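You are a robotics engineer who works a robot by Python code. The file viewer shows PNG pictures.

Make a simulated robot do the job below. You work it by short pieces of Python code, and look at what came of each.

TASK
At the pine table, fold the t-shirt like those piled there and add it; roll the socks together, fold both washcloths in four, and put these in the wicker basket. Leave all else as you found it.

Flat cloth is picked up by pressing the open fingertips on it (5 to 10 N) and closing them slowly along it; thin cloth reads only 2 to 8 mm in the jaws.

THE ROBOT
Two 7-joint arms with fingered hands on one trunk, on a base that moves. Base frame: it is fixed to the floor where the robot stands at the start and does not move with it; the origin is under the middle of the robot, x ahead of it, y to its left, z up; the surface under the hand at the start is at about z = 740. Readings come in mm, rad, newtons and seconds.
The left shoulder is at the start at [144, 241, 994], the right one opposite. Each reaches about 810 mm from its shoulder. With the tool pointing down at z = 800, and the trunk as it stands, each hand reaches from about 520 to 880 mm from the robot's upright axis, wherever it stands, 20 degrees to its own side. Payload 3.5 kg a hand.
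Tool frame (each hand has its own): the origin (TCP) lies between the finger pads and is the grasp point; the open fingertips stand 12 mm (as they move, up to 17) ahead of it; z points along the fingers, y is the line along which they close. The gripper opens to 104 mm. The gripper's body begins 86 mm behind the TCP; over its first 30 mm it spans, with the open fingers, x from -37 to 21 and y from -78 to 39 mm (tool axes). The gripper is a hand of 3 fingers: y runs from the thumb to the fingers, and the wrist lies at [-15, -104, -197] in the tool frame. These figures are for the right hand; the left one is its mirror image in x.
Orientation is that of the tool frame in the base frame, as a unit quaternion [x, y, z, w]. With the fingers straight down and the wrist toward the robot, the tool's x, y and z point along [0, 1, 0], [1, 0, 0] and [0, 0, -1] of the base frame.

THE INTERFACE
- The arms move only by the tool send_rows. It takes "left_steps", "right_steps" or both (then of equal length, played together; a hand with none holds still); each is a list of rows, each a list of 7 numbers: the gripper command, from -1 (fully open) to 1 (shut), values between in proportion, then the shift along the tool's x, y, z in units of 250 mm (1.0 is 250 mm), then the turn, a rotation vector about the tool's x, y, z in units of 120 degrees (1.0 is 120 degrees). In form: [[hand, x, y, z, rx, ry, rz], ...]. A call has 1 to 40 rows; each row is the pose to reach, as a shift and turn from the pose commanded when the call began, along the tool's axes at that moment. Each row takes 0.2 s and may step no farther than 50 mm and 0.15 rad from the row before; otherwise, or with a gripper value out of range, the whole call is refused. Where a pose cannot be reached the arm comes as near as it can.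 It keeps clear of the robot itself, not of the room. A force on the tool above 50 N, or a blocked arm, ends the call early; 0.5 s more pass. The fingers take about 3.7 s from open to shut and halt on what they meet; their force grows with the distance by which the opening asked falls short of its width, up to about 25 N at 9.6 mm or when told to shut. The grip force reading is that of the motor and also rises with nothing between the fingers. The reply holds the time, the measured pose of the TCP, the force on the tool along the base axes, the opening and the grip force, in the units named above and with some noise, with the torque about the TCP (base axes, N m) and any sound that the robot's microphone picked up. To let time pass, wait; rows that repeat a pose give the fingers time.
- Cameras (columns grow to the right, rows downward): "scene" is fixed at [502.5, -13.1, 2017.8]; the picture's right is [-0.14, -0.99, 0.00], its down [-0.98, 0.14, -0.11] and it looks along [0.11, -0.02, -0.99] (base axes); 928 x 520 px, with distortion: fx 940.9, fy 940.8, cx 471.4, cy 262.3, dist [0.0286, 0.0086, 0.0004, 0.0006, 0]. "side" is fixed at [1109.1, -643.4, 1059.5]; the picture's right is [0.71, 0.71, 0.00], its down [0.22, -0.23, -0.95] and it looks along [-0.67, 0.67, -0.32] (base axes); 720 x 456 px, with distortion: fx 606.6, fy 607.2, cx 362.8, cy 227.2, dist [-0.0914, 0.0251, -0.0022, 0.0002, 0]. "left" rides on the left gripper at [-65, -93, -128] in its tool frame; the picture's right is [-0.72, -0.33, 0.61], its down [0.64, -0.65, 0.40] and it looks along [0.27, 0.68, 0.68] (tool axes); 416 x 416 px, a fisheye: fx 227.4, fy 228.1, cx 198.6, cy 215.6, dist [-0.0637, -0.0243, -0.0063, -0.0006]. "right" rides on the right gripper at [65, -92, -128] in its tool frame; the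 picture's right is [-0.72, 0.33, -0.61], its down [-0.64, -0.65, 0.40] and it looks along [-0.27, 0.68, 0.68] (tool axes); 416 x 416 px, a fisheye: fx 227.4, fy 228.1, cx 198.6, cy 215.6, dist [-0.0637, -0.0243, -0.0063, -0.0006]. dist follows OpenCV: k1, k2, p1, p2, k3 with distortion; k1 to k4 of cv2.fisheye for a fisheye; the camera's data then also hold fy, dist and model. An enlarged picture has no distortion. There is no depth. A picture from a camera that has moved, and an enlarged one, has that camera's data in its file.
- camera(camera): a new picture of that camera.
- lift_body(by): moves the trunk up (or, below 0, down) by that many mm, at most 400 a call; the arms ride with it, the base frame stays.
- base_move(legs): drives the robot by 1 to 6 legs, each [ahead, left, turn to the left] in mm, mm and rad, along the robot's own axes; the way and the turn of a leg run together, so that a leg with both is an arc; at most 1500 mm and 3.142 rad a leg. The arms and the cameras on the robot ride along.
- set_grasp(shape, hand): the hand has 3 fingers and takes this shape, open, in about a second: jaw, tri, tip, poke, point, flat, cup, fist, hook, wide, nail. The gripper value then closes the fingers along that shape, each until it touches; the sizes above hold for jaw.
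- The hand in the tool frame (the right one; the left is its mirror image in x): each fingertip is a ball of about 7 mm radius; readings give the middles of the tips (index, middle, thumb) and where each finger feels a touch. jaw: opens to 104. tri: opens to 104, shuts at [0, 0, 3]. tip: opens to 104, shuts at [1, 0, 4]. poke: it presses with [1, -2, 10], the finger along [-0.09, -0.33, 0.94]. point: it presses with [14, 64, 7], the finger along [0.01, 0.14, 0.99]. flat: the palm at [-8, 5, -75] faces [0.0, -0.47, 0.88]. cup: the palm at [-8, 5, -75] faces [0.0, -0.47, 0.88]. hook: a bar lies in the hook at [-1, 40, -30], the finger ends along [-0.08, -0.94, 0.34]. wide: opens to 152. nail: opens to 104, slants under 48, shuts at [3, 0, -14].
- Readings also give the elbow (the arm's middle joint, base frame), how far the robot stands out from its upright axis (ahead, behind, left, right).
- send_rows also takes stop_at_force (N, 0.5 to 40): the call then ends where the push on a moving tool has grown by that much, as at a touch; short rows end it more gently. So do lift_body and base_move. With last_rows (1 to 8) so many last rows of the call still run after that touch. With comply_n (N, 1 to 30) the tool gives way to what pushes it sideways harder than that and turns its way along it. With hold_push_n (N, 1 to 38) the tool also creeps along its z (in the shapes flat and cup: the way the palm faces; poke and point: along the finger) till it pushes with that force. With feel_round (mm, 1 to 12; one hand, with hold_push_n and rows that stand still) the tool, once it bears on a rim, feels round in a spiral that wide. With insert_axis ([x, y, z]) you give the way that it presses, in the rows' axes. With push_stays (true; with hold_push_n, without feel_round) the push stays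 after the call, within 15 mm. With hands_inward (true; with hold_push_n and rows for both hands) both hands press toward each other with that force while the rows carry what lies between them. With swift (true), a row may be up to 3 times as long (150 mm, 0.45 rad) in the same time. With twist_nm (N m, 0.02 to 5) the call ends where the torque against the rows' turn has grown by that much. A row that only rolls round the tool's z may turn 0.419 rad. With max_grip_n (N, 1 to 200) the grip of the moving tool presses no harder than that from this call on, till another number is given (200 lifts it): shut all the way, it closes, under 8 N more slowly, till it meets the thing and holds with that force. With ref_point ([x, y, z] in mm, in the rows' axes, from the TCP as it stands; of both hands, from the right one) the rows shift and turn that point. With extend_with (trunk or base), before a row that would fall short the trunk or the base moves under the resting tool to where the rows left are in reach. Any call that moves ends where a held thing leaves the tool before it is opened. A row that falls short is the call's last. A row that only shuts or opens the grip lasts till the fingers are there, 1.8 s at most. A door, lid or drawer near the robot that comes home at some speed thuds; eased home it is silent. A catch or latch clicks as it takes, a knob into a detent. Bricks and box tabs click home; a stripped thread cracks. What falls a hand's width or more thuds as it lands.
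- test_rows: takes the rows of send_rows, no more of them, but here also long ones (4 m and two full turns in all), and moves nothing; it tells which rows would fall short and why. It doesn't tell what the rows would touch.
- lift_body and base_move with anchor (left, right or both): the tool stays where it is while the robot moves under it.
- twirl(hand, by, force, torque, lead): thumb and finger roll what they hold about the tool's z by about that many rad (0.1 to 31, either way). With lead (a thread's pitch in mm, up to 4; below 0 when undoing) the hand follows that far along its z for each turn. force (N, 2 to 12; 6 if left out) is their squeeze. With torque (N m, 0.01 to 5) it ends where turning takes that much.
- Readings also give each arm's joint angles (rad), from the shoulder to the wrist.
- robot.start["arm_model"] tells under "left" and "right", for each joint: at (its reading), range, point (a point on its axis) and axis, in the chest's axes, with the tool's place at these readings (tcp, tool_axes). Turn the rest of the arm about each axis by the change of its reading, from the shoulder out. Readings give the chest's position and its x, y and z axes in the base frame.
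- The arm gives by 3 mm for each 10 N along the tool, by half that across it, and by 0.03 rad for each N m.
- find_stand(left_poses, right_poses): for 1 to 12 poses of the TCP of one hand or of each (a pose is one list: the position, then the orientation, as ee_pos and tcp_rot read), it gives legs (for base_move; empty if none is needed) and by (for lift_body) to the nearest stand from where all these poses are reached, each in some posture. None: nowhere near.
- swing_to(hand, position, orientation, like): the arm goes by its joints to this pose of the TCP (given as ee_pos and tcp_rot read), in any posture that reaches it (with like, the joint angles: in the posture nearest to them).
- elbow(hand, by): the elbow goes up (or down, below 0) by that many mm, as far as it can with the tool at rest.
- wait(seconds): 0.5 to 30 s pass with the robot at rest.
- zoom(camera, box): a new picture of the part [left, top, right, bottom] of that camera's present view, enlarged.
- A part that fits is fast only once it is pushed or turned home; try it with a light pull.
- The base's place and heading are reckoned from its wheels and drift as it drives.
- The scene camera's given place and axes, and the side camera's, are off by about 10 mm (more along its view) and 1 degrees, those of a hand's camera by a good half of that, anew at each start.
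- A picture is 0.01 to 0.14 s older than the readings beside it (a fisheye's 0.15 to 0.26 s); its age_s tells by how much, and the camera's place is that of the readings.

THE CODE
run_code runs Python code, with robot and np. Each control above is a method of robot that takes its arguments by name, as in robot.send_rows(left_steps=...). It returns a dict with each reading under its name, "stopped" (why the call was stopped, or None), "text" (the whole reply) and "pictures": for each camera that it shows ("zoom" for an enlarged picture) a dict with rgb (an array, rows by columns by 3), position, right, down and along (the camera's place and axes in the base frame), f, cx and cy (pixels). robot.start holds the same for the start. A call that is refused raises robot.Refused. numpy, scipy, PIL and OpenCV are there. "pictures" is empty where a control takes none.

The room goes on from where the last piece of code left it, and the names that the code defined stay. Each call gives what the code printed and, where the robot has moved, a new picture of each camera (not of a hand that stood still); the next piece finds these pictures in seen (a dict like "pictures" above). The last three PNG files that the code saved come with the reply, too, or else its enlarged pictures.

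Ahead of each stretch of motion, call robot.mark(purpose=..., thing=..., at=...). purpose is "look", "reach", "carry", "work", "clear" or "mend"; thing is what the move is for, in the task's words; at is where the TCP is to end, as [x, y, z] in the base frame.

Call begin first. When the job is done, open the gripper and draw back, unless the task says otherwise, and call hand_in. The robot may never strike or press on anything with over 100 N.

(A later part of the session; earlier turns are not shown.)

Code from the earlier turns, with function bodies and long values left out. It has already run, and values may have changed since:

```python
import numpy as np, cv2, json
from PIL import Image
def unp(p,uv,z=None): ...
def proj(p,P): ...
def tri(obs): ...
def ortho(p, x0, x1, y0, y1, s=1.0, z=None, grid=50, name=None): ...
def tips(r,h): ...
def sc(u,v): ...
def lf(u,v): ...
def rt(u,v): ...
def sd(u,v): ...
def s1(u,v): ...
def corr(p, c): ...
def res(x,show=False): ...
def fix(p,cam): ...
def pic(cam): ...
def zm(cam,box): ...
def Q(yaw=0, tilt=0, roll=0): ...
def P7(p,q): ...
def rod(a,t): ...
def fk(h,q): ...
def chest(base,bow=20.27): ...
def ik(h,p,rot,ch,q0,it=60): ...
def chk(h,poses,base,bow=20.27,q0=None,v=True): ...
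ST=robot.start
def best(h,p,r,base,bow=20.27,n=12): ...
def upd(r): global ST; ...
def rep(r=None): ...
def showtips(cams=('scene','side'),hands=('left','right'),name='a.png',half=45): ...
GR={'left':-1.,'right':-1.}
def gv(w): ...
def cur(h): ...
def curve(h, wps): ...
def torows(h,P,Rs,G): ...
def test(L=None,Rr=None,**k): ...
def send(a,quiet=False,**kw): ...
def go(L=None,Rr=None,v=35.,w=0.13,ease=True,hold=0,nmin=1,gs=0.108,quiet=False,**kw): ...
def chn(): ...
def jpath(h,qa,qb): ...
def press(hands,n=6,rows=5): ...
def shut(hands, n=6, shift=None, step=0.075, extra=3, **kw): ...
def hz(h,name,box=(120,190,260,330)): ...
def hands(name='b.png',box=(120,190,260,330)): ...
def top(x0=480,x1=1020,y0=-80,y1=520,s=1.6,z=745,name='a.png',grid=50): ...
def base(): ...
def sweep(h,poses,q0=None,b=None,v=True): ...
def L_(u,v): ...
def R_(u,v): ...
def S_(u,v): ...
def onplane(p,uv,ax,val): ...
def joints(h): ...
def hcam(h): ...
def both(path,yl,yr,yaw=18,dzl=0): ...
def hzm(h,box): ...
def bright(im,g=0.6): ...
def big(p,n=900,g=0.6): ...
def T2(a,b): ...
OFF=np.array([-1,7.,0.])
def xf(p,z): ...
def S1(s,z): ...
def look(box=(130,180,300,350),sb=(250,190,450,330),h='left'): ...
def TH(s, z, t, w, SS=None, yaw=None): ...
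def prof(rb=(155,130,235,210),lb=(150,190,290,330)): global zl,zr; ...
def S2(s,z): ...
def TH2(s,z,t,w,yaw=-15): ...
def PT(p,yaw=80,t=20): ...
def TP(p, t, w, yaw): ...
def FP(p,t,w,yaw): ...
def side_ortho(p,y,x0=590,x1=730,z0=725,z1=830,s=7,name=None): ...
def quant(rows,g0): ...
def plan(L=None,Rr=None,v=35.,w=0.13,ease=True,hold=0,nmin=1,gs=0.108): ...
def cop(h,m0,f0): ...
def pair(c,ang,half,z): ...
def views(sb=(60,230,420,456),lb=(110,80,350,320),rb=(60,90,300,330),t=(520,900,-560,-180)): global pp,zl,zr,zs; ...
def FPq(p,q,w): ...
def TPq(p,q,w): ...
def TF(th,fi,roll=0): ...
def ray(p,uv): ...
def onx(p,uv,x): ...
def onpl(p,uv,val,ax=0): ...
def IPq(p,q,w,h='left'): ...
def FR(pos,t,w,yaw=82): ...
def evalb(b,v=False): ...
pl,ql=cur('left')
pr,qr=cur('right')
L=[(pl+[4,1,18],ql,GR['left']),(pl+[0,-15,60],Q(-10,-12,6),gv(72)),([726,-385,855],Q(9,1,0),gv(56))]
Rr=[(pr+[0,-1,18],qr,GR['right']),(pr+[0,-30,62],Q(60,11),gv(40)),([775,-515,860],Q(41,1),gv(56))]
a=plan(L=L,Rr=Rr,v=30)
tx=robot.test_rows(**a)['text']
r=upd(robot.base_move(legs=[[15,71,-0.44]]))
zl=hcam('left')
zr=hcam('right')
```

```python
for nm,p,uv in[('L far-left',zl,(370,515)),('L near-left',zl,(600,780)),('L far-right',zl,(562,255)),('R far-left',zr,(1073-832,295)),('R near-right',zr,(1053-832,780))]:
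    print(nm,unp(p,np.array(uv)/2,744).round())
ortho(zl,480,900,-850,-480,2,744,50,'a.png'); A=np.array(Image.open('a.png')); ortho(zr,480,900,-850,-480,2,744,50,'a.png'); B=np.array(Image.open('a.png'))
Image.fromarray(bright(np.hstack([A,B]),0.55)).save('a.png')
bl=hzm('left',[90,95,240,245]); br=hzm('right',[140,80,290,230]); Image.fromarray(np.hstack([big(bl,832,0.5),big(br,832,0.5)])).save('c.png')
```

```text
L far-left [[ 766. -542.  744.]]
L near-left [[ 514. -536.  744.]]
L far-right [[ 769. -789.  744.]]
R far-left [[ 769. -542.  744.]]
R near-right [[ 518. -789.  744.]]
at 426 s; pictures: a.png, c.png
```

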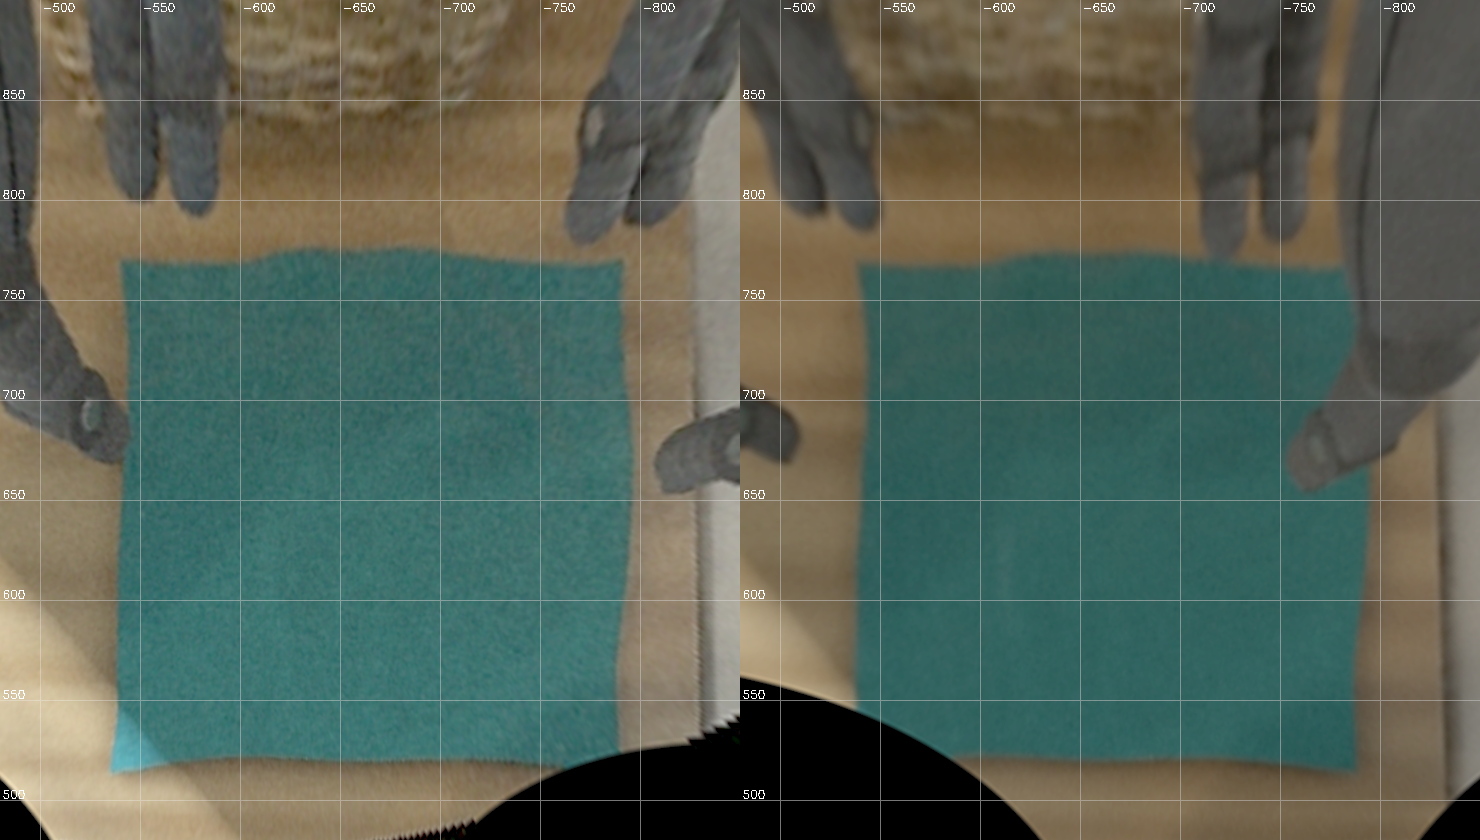

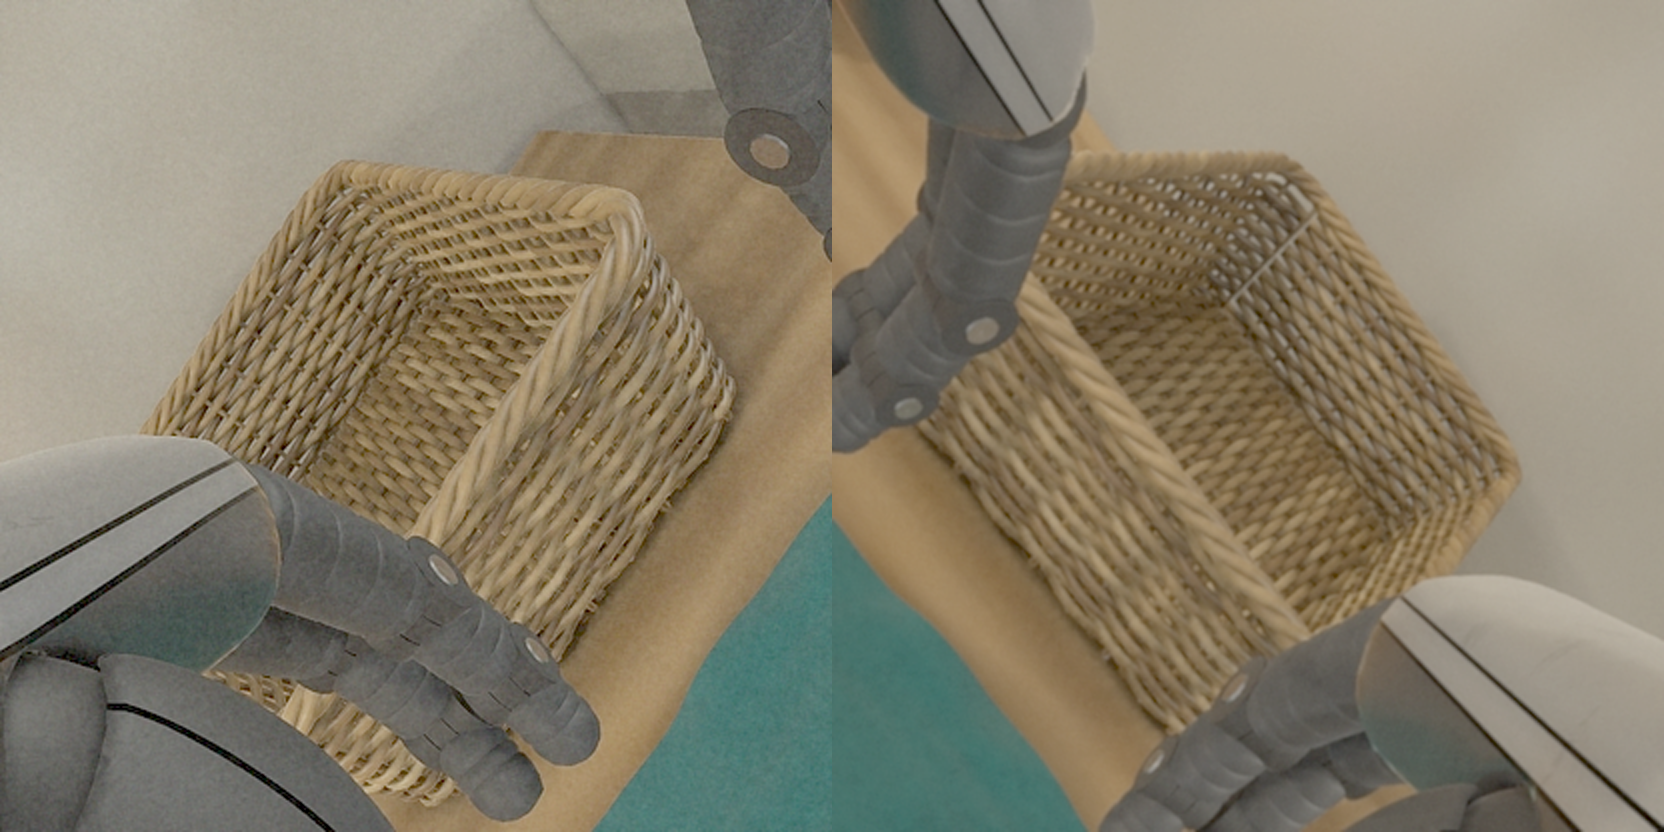

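```python
H=lambda u,v:(u/2,v/2)
for z in(823,835,845):
    print(z,'NR rim',unp(bl,H(622,207),z).round(),'FR rim',unp(bl,H(347,172),z).round(),unp(br,H(1508-832,470),z).round(),'FL rim',unp(br,H(1285-832,167),z).round())
print('NR bottom',unp(bl,H(730,405),741).round(),'NL bottom',unp(bl,H(440,805),741).round())
for z in(745,752): print('FR floor',unp(bl,H(430,297),z).round(),unp(br,H(1395-832,530),z).round(),'FL floor',unp(br,H(1222-832,305),z).round())
print(tri([(bl,H(347,172)),(br,H(1508-832,470))]))
# near rim line from both
for z in(823,830,838): print(z,unp(bl,[H(440,525),H(520,410),H(600,290)],z).round().tolist(),unp(br,[H(1040-832,305),H(1150-832,440),H(1285-832,625)],z).round().tolist())
sb_=zm('scene',[740,0,928,106]); ortho(sb_,780,960,-760,-460,3,825,20,'a.png'); Image.fromarray(bright(np.array(Image.open('a.png')),0.5)).save('a.png')
```

```text
823 NR rim [[ 849. -725.  823.]] FR rim [[1117. -715.  823.]] [[1120. -714.  823.]] FL rim [[1120. -507.  823.]]
835 NR rim [[ 825. -718.  835.]] FR rim [[1072. -708.  835.]] [[1080. -712.  835.]] FL rim [[1080. -519.  835.]]
845 NR rim [[ 805. -711.  845.]] FR rim [[1035. -702.  845.]] [[1047. -710.  845.]] FL rim [[1047. -530.  845.]]
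NR bottom [[ 848. -708.  741.]] NL bottom [[ 842. -521.  741.]]
FR floor [[1129. -698.  745.]] [[1132. -703.  745.]] FL floor [[1127. -530.  745.]]
FR floor [[1112. -696.  752.]] [[1116. -702.  752.]] FL floor [[1111. -535.  752.]]
(array([1103.195, -712.993,  827.326]), [0.7, 0.7])
823 [[822.0, -610.0, 823.0], [824.0, -653.0, 823.0], [828.0, -697.0, 823.0]] [[828.0, -563.0, 823.0], [832.0, -620.0, 823.0], [829.0, -697.0, 823.0]]
830 [[809.0, -611.0, 830.0], [812.0, -652.0, 830.0], [815.0, -694.0, 830.0]] [[816.0, -568.0, 830.0], [820.0, -622.0, 830.0], [817.0, -697.0, 830.0]]
838 [[795.0, -611.0, 838.0], [797.0, -650.0, 838.0], [801.0, -690.0, 838.0]] [[803.0, -574.0, 838.0], [806.0, -625.0, 838.0], [803.0, -696.0, 838.0]]
at 426 s; pictures: a.png
```

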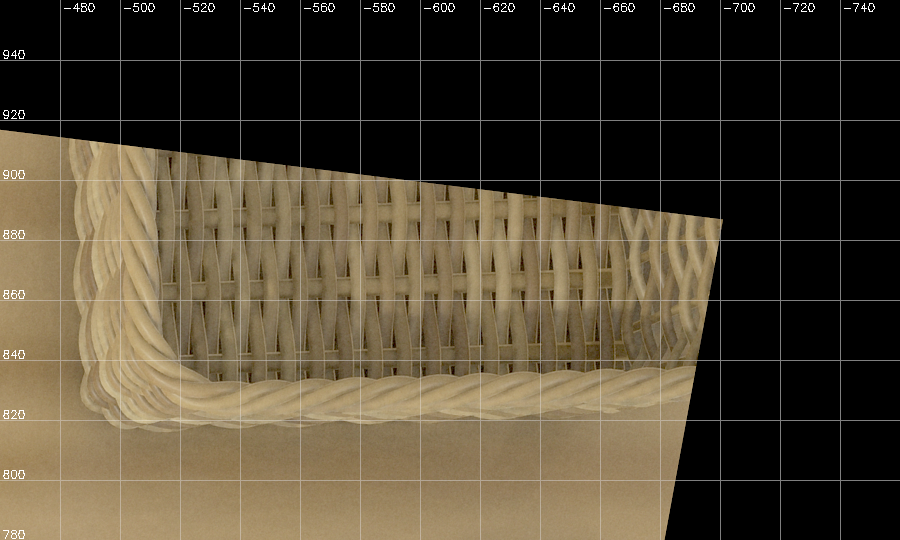

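```python
B=[113,-233.6,-0.437]; yc=-545
YW=7
sweep('left',[([663,-585,763],Q(-YW,1)),([665,-585,880],Q(-YW,3)),([755,yc+80,885],Q(-YW,8)),([715,yc+80,840],Q(-YW,20)),([675,yc+80,800],Q(-YW,28)),([645,yc+80,760],Q(-YW,33))])
sweep('right',[([663,-745,763],Q(YW,1)),([665,-745,880],Q(YW,3)),([755,yc-80,885],Q(YW,8)),([715,yc-80,840],Q(YW,20)),([675,yc-80,800],Q(YW,28)),([645,yc-80,760],Q(YW,33))])
L=[([662,-584,800],Q(-9,1),GR['left']),([663,-585,763],Q(-YW,1),GR['left'])]
Rr=[([660,-742,800],Q(9,1),GR['right']),([663,-745,763],Q(YW,1),GR['right'])]
a=plan(L=L,Rr=Rr,v=28); tx=robot.test_rows(**a)['text']; print(len(a['right_steps']),tx[:600]); print(GR)
```

```text
left [ 663 -585  763] [] err 0 margin 0.17 j2 elbow [ 562. -278.  978.] q [ 1.87 -0.23 -1.63  1.02  0.89 -1.52  1.61]
  left [ 665 -585  880] [] err 0 margin 0.16 j2 elbow [ 555. -277. 1057.] q [ 2.15 -0.24 -1.63  1.    1.12 -1.58  1.54]
  left [ 755 -465  885] [] err 0 margin 0.47 j6 elbow [ 625. -154. 1064.] q [ 2.17  0.23 -1.67  1.48  1.03 -1.54  1.56]
  left [ 715 -465  840] [] err 0 margin 0.35 j6 elbow [ 626. -166. 1045.] q [ 2.12  0.2  -1.8   1.75  0.78 -1.66  1.89]
  left [ 675 -465  800] [] err 0 margin 0.19 j6 elbow [ 617. -196. 1021.] q [ 2.05  0.09 -1.92  1.85  0.62 -1.82  2.11]
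  left [ 645 -465  760] [] err 0 margin 0.04 j6 elbow [ 607. -217.  973.] q [ 1.89  0.01 -1.97  1.85  0.44 -1.97  2.18]
  right [ 663 -745  763] [] err 0 margin 1.02 j6 elbow [ 278. -769.  942.] q [ 1.67  0.73 -1.26  1.29  1.38 -0.99 -0.04]
  right [ 665 -745  880] [] err 0 margin 0.81 j6 elbow [ 286. -770.  988.] q [ 1.86  0.72 -1.17  1.28  1.44 -1.19 -0.03]
  right [ 755 -625  885] [] err 0 margin 0.79 j2 elbow [ 363. -709.  989.] q [ 1.87  0.39 -1.21  1.17  1.24 -1.09  0.2 ]
  right [ 715 -625  840] [] err 0 margin 0.89 j4 elbow [ 296. -756.  931.] q [ 1.63  0.65 -1.16  1.62  0.97 -0.87  0.44]
  right [ 675 -625  800] [] err 0 margin 0.65 j4 elbow [ 238. -771.  890.] q [ 1.39  0.81 -1.1   1.86  0.7  -0.7   0.6 ]
  right [ 645 -625  760] [] err 0 margin 0.56 j4 elbow [ 194. -769.  857.] q [ 1.15  0.88 -1.02  1.95  0.44 -0.56  0.71]
6 every row is in reach
left fingertips at the last pose, as now bent (base frame): [[698.0, -602.0, 760.0], [700.0, -586.0, 760.0], [628.0, -588.0, 760.0]]
right fingertips at the last pose, as now bent (base frame): [[697.0, -742.0, 760.0], [699.0, -760.0, 760.0], [628.0, -756.0, 759.0]]
{'left': -0.07692307692307687, 'right': -0.07692307692307687}
at 426 s; pictures: scene, side
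```

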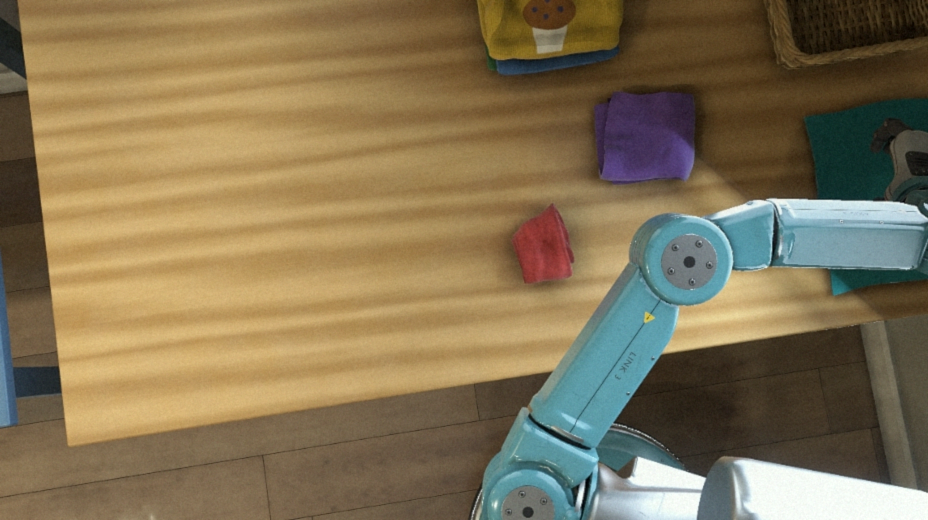

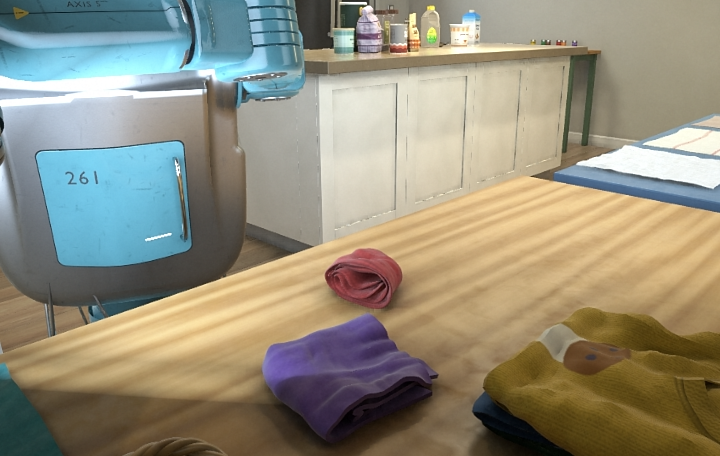

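```python
robot.mark(purpose='reach',thing='green washcloth: pinch along its midline',at=[664,-752,754])
send(a)
press(['left','right'],n=7)
shut(['left','right'],n=7,extra=4,step=0.07,max_grip_n=14)
zl=hcam('left'); zr=hcam('right'); Image.fromarray(np.hstack([big(zl,832,0.55),big(zr,832,0.55)])).save('c.png')
```

```text
t 428.4 stopped None base [113.0, -233.5, -0.437] chest [225.3, -285.5, 1001.2]
  left [664.3, -592.3, 762.8] w 57.1 gf 0.0 F [0.0, -0.6, 0.1] q [ 1.87 -0.23 -1.63  1.01  0.89 -1.51  1.6 ] elb [562.0, -286.0, 978.0]
  right [663.8, -752.3, 763.0] w 54.0 gf 0.0 F [-0.3, 0.5, -0.2] q [ 1.74  0.74 -1.38  1.28  1.45 -0.94 -0.04] elb [279.0, -778.0, 955.0]
  >> left joints allow a turn about the tool's z of: [1.92, -0.175] | right joints allow a turn about the tool's z of: [2.094, -0.698]
t 429.7 stopped None base [113.0, -233.5, -0.437] chest [224.5, -284.9, 1001.6]
  left [664.0, -592.4, 753.9] w 56.7 gf 0.0 F [0.2, -1.4, 6.5] q [ 1.85 -0.24 -1.64  1.    0.88 -1.5   1.61] elb [561.0, -286.0, 972.0]
  right [664.0, -751.9, 755.0] w 55.4 gf 0.0 F [-0.4, 0.3, 6.9] q [ 1.72  0.74 -1.38  1.27  1.44 -0.92 -0.05] elb [280.0, -777.0, 951.0]
  >> left joints allow a turn about the tool's z of: [1.92, -0.175] | right joints allow a turn about the tool's z of: [2.094, -0.698]
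t 436.8 stopped None base [113.0, -233.5, -0.437] chest [224.5, -284.8, 1001.4]
  left [663.8, -592.7, 751.9] w 12.2 gf 14.2 F [0.7, -3.5, 7.1] q [ 1.85 -0.24 -1.64  1.01  0.87 -1.5   1.62] elb [561.0, -286.0, 970.0]
  right [665.0, -750.4, 753.9] w 9.7 gf 14.0 F [0.7, 2.2, 7.5] q [ 1.72  0.74 -1.37  1.28  1.44 -0.91 -0.05] elb [280.0, -777.0, 950.0]
  >> left joints allow a turn about the tool's z of: [1.92, -0.175] | right joints allow a turn about the tool's z of: [2.094, -0.698]
at 437 s; pictures: scene, right, left, side, c.png
```

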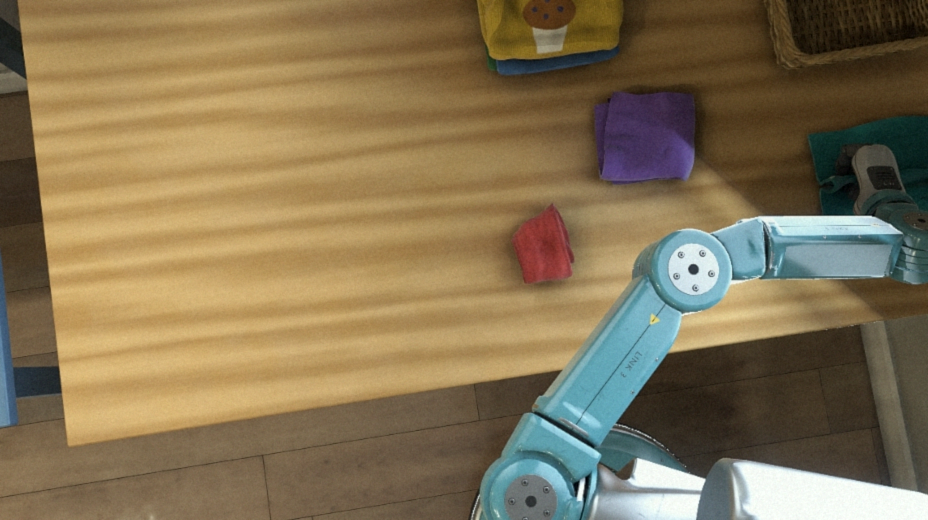

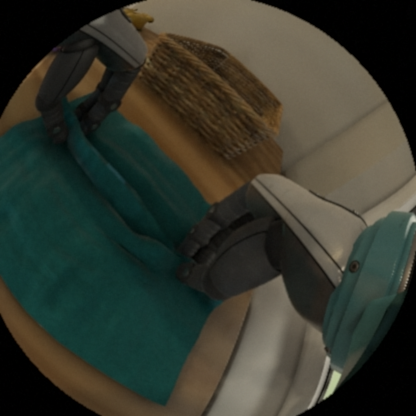

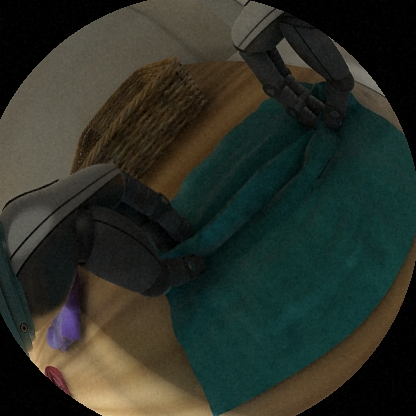

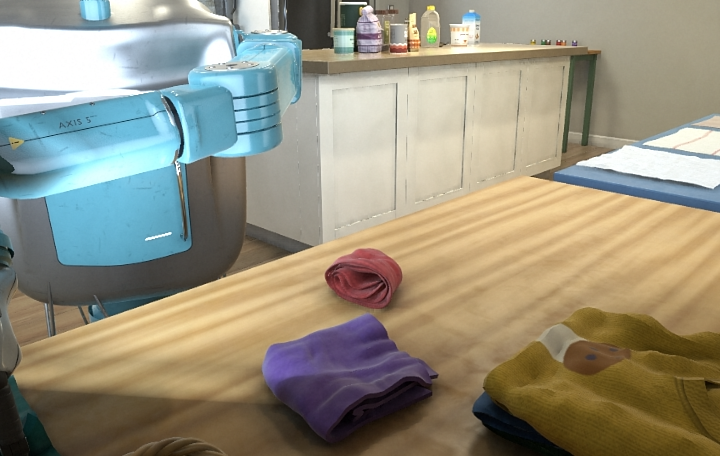

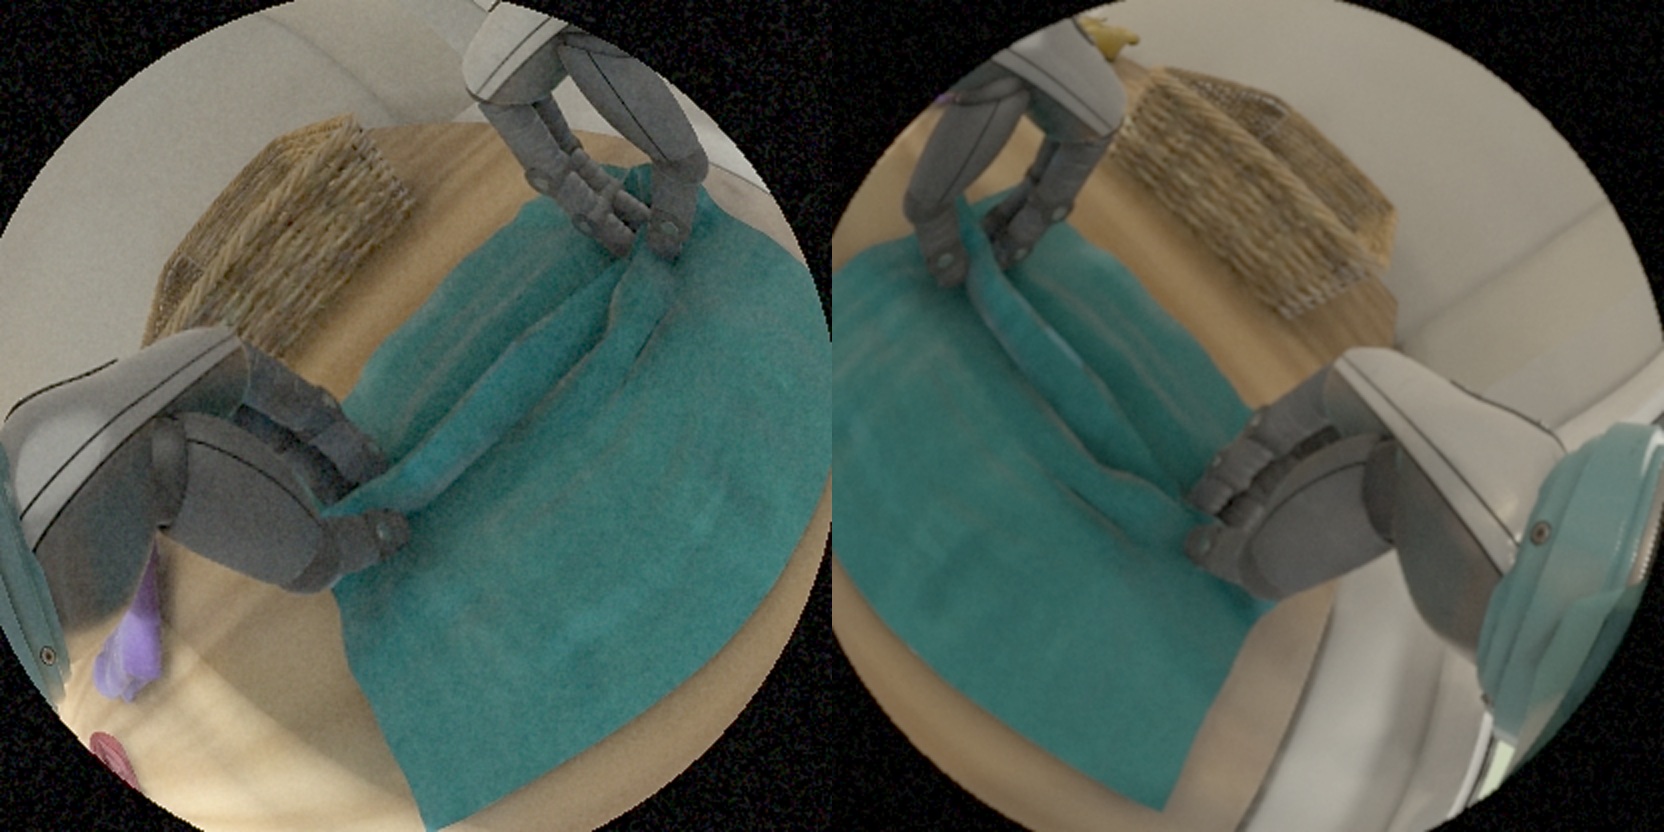

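```python
z4=hzm('left',[260,60,380,180]); z5=hzm('right',[30,60,150,180]); Image.fromarray(np.hstack([big(z4,832,0.5),big(z5,832,0.5)])).save('c.png')
ortho(zl,500,800,-830,-500,2.2,744,50,'a.png'); A=np.array(Image.open('a.png')); ortho(zr,500,800,-830,-500,2.2,744,50,'a.png'); B_=np.array(Image.open('a.png'))
Image.fromarray(bright(np.hstack([A,B_]),0.55)).save('a.png'); print(tips(ST,'left')+OFF,tips(ST,'right')+OFF)
```

```text
[[ 674.171 -593.661  749.288]
 [ 674.983 -575.522  750.23 ]
 [ 657.819 -586.193  751.09 ]] [[ 673.993 -735.986  752.16 ]
 [ 675.129 -753.482  750.936]
 [ 657.513 -743.819  753.344]]
at 437 s; pictures: c.png, a.png
```

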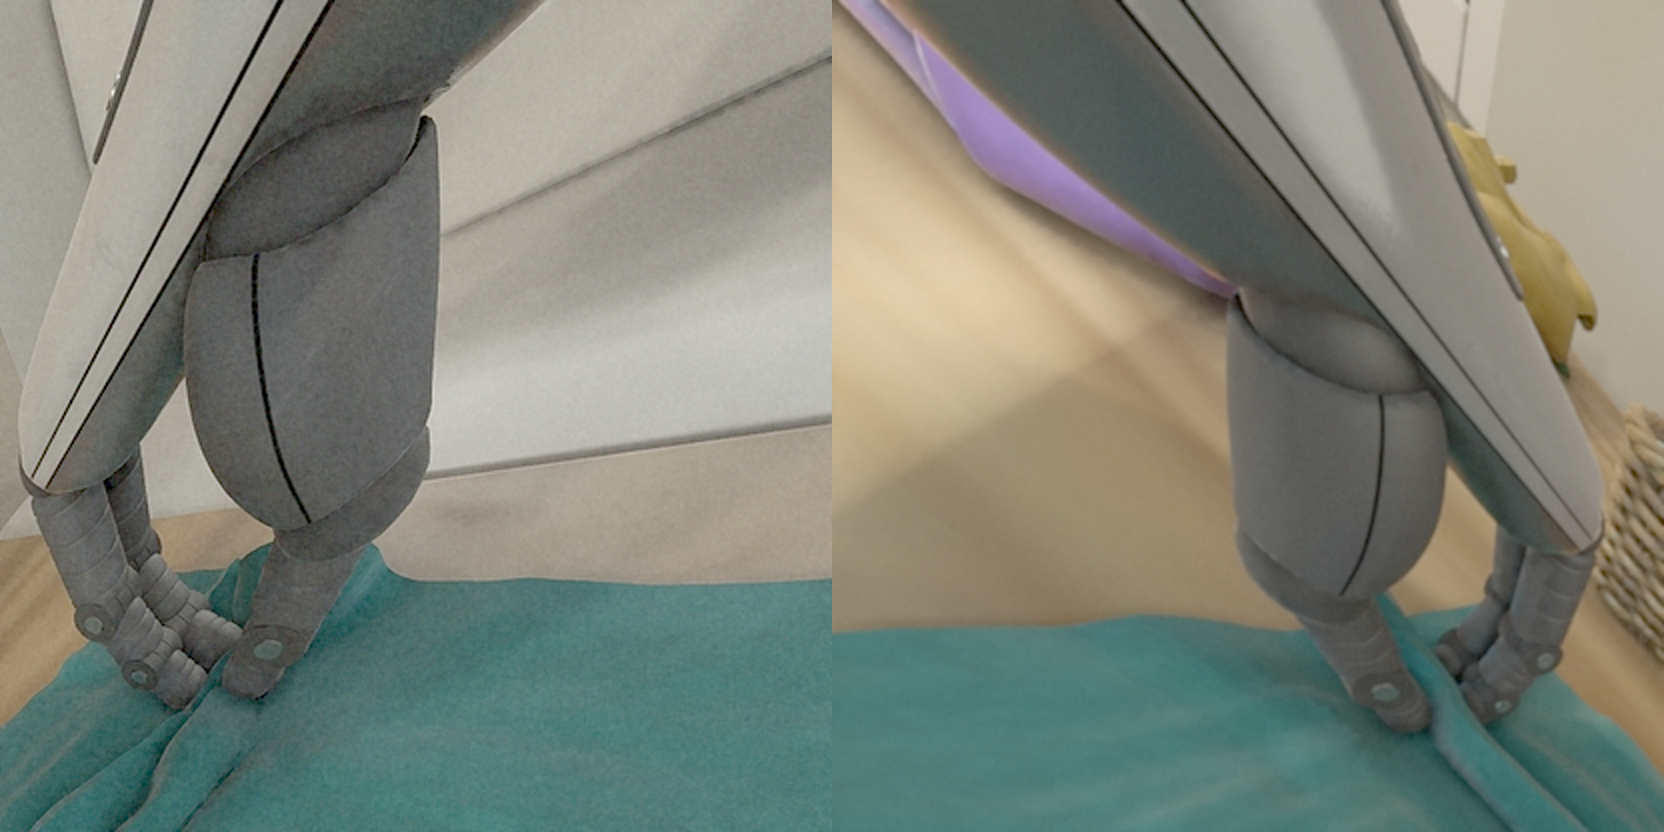

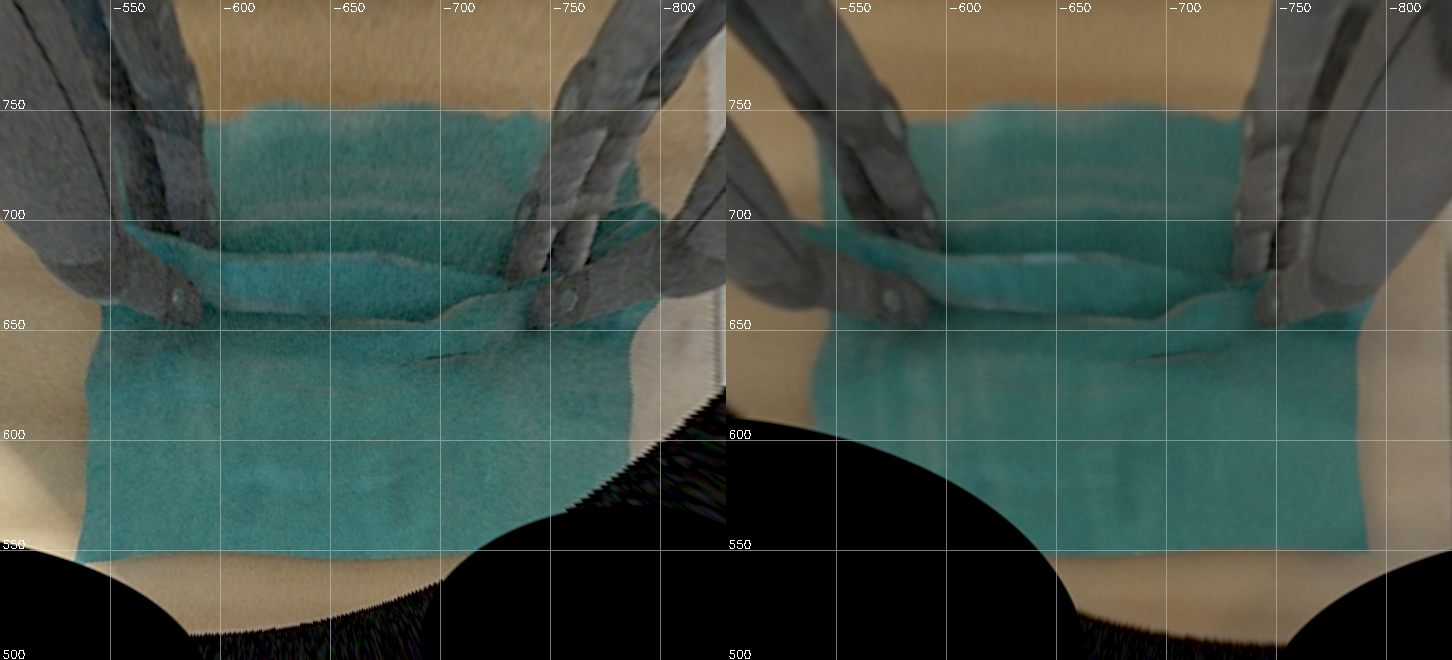

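```python
robot.mark(purpose='work',thing='green washcloth: first fold, lift by the ridge',at=[666,-745,812])
go(L=[([663,-585,775],Q(-YW,1),1),([668,-578,815],Q(-YW,2),1)],Rr=[([664,-744,775],Q(YW,1),1),([666,-738,815],Q(YW,2),1)],v=12)
zl=hcam('left'); zr=hcam('right'); Image.fromarray(np.hstack([big(zl,832,0.55),big(zr,832,0.55)])).save('c.png')
```

```text
t 438.6 stopped None base [113.0, -233.5, -0.437] chest [225.4, -285.4, 1001.2]
  left [669.9, -584.8, 811.0] w 9.4 gf 14.1 F [-0.4, -4.2, -0.5] q [ 1.94 -0.19 -1.56  1.07  0.91 -1.59  1.56] elb [571.0, -277.0, 1000.0]
  right [666.1, -745.9, 810.2] w 9.2 gf 14.2 F [0.0, 3.6, -1.3] q [ 1.8   0.74 -1.33  1.31  1.44 -1.03  0.  ] elb [281.0, -779.0, 972.0]
  >> left joints allow a turn about the tool's z of: [1.92, -0.349] | right joints allow a turn about the tool's z of: [1.92, -0.873]
at 439 s; pictures: scene, right, left, side, c.png
```

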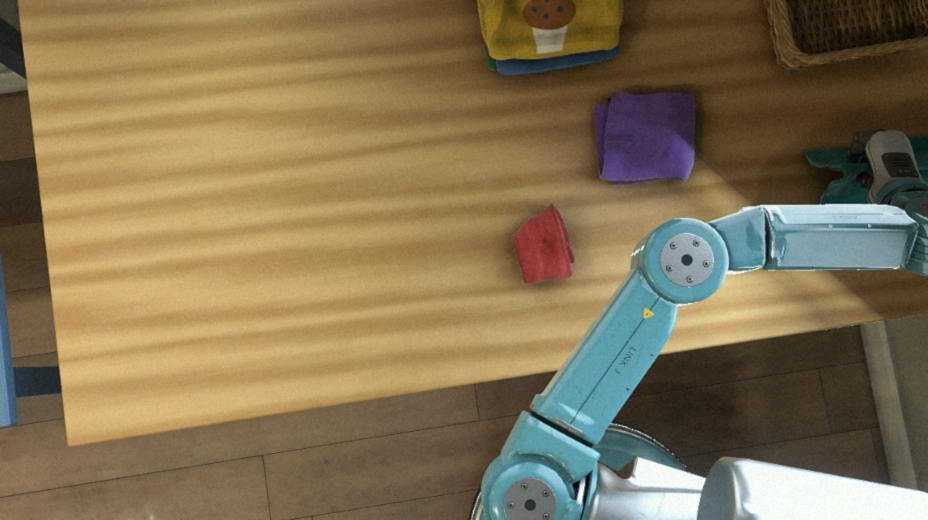

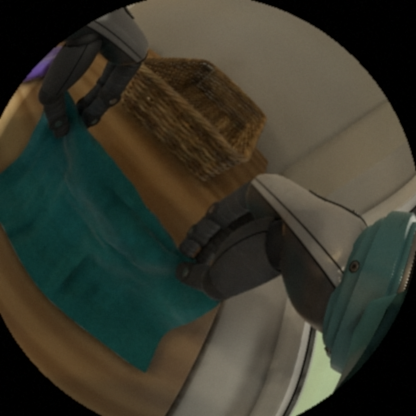

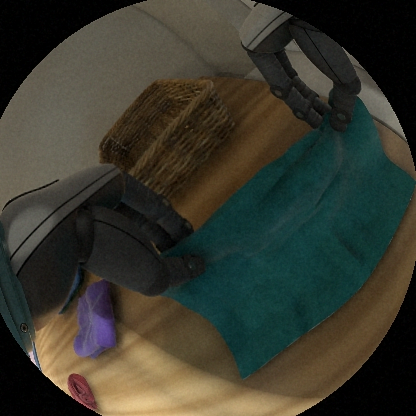

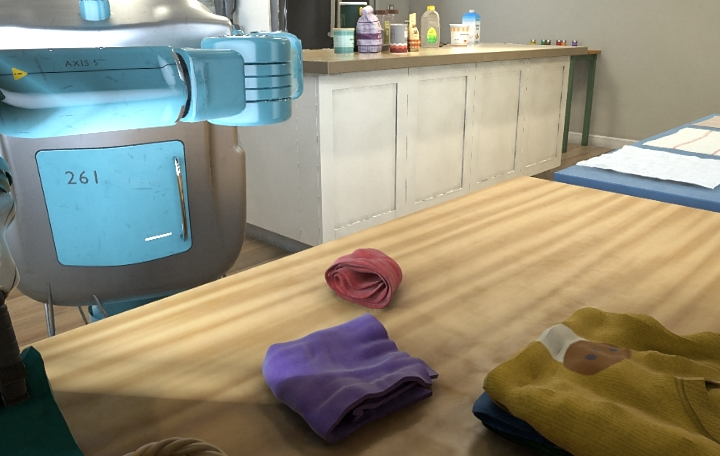

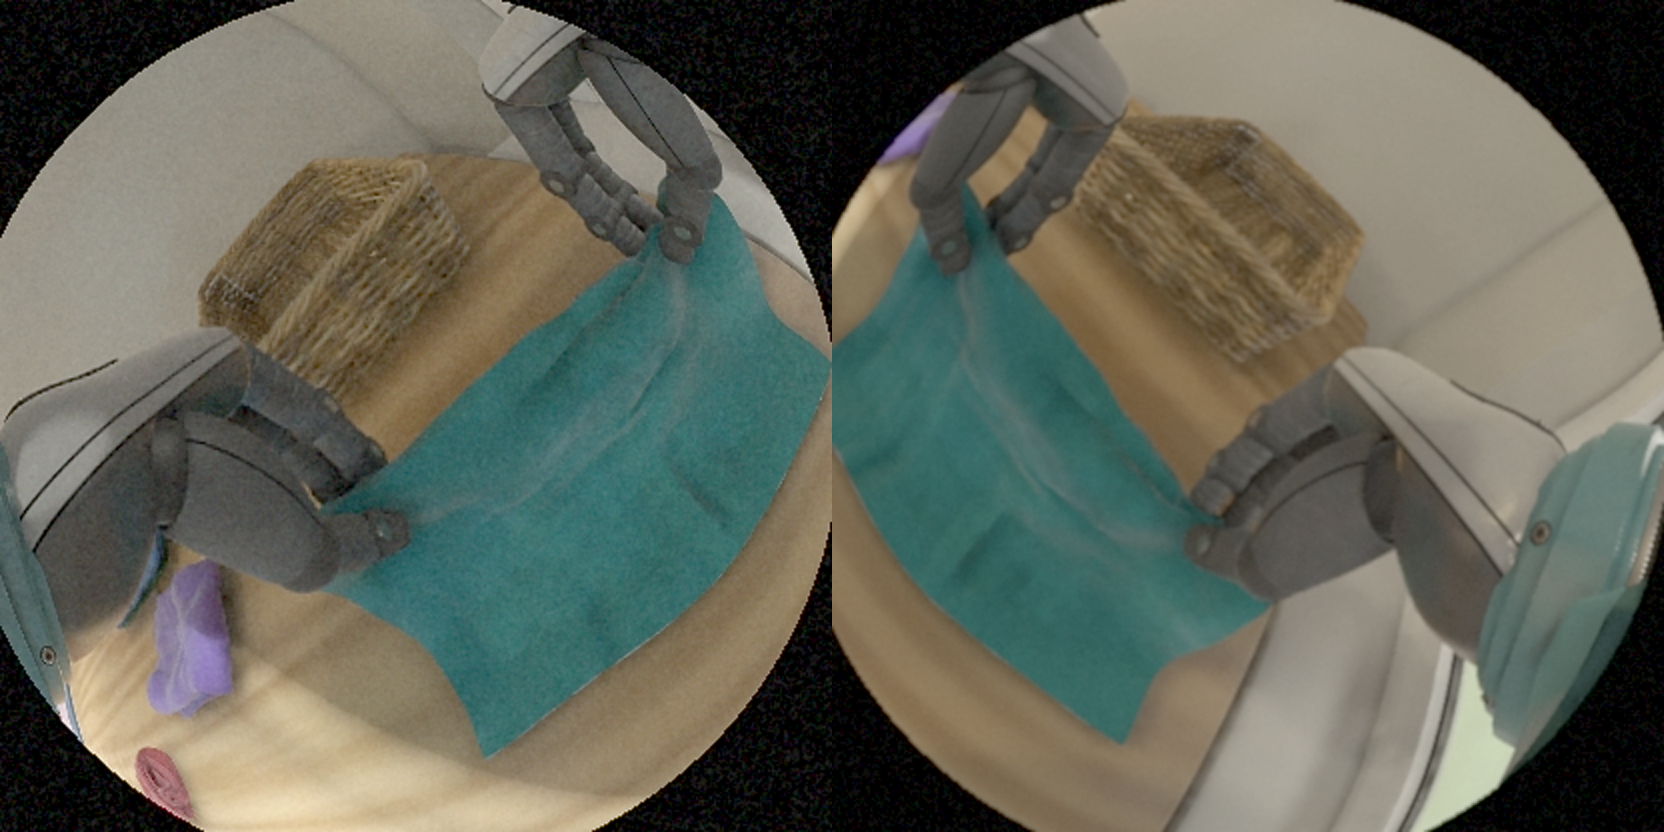

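```python
def P2(c,ang,t,half=78.5,g=1,yw=7):
    d=np.array([-np.sin(np.radians(ang)),np.cos(np.radians(ang)),0]); c=np.array(c,float)
    return (c+d*half,Q(ang-yw,t),g),(c-d*half,Q(ang+yw,t),g)
W=[P2([672,-650,850],-2,3),P2([695,-610,882],-6,5),P2([740,-550,886],-11,8)]
a=plan(L=[w_[0] for w_ in W],Rr=[w_[1] for w_ in W],v=18); tx=robot.test_rows(**a)['text']; print(len(a['right_steps']),tx[:100])
if tx.startswith('every row'):
    robot.mark(purpose='work',thing='green washcloth: first fold, let the halves hang',at=list(np.round(W[-1][1][0]-OFF)))
    send(a)
    views(sb=(0,150,400,456),lb=(110,80,400,370),rb=(16,80,306,370),t=(560,880,-720,-360))
```

```text
12 every row is in reach
left fingertips at the last pose, as now bent (base frame): [[764.0, -489.0, 8
t 441.4 stopped None base [113.0, -233.5, -0.437] chest [225.3, -285.2, 1001.6]
  left [755.6, -479.3, 886.4] w 9.4 gf 13.7 F [0.0, -1.2, -0.2] q [ 2.05  0.29 -1.51  1.52  0.92 -1.51  1.35] elb [636.0, -148.0, 1034.0]
  right [726.6, -634.2, 885.1] w 9.2 gf 13.8 F [0.2, 1.0, -0.9] q [ 1.95  0.51 -1.37  1.43  1.13 -1.11  0.61] elb [339.0, -740.0, 1007.0]
  >> left joints allow a turn about the tool's z of: [1.92, -1.222] | right joints allow a turn about the tool's z of: [1.745, -1.222]
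at 444 s; pictures: scene, right, left, side, a.png, b.png, c.png
```

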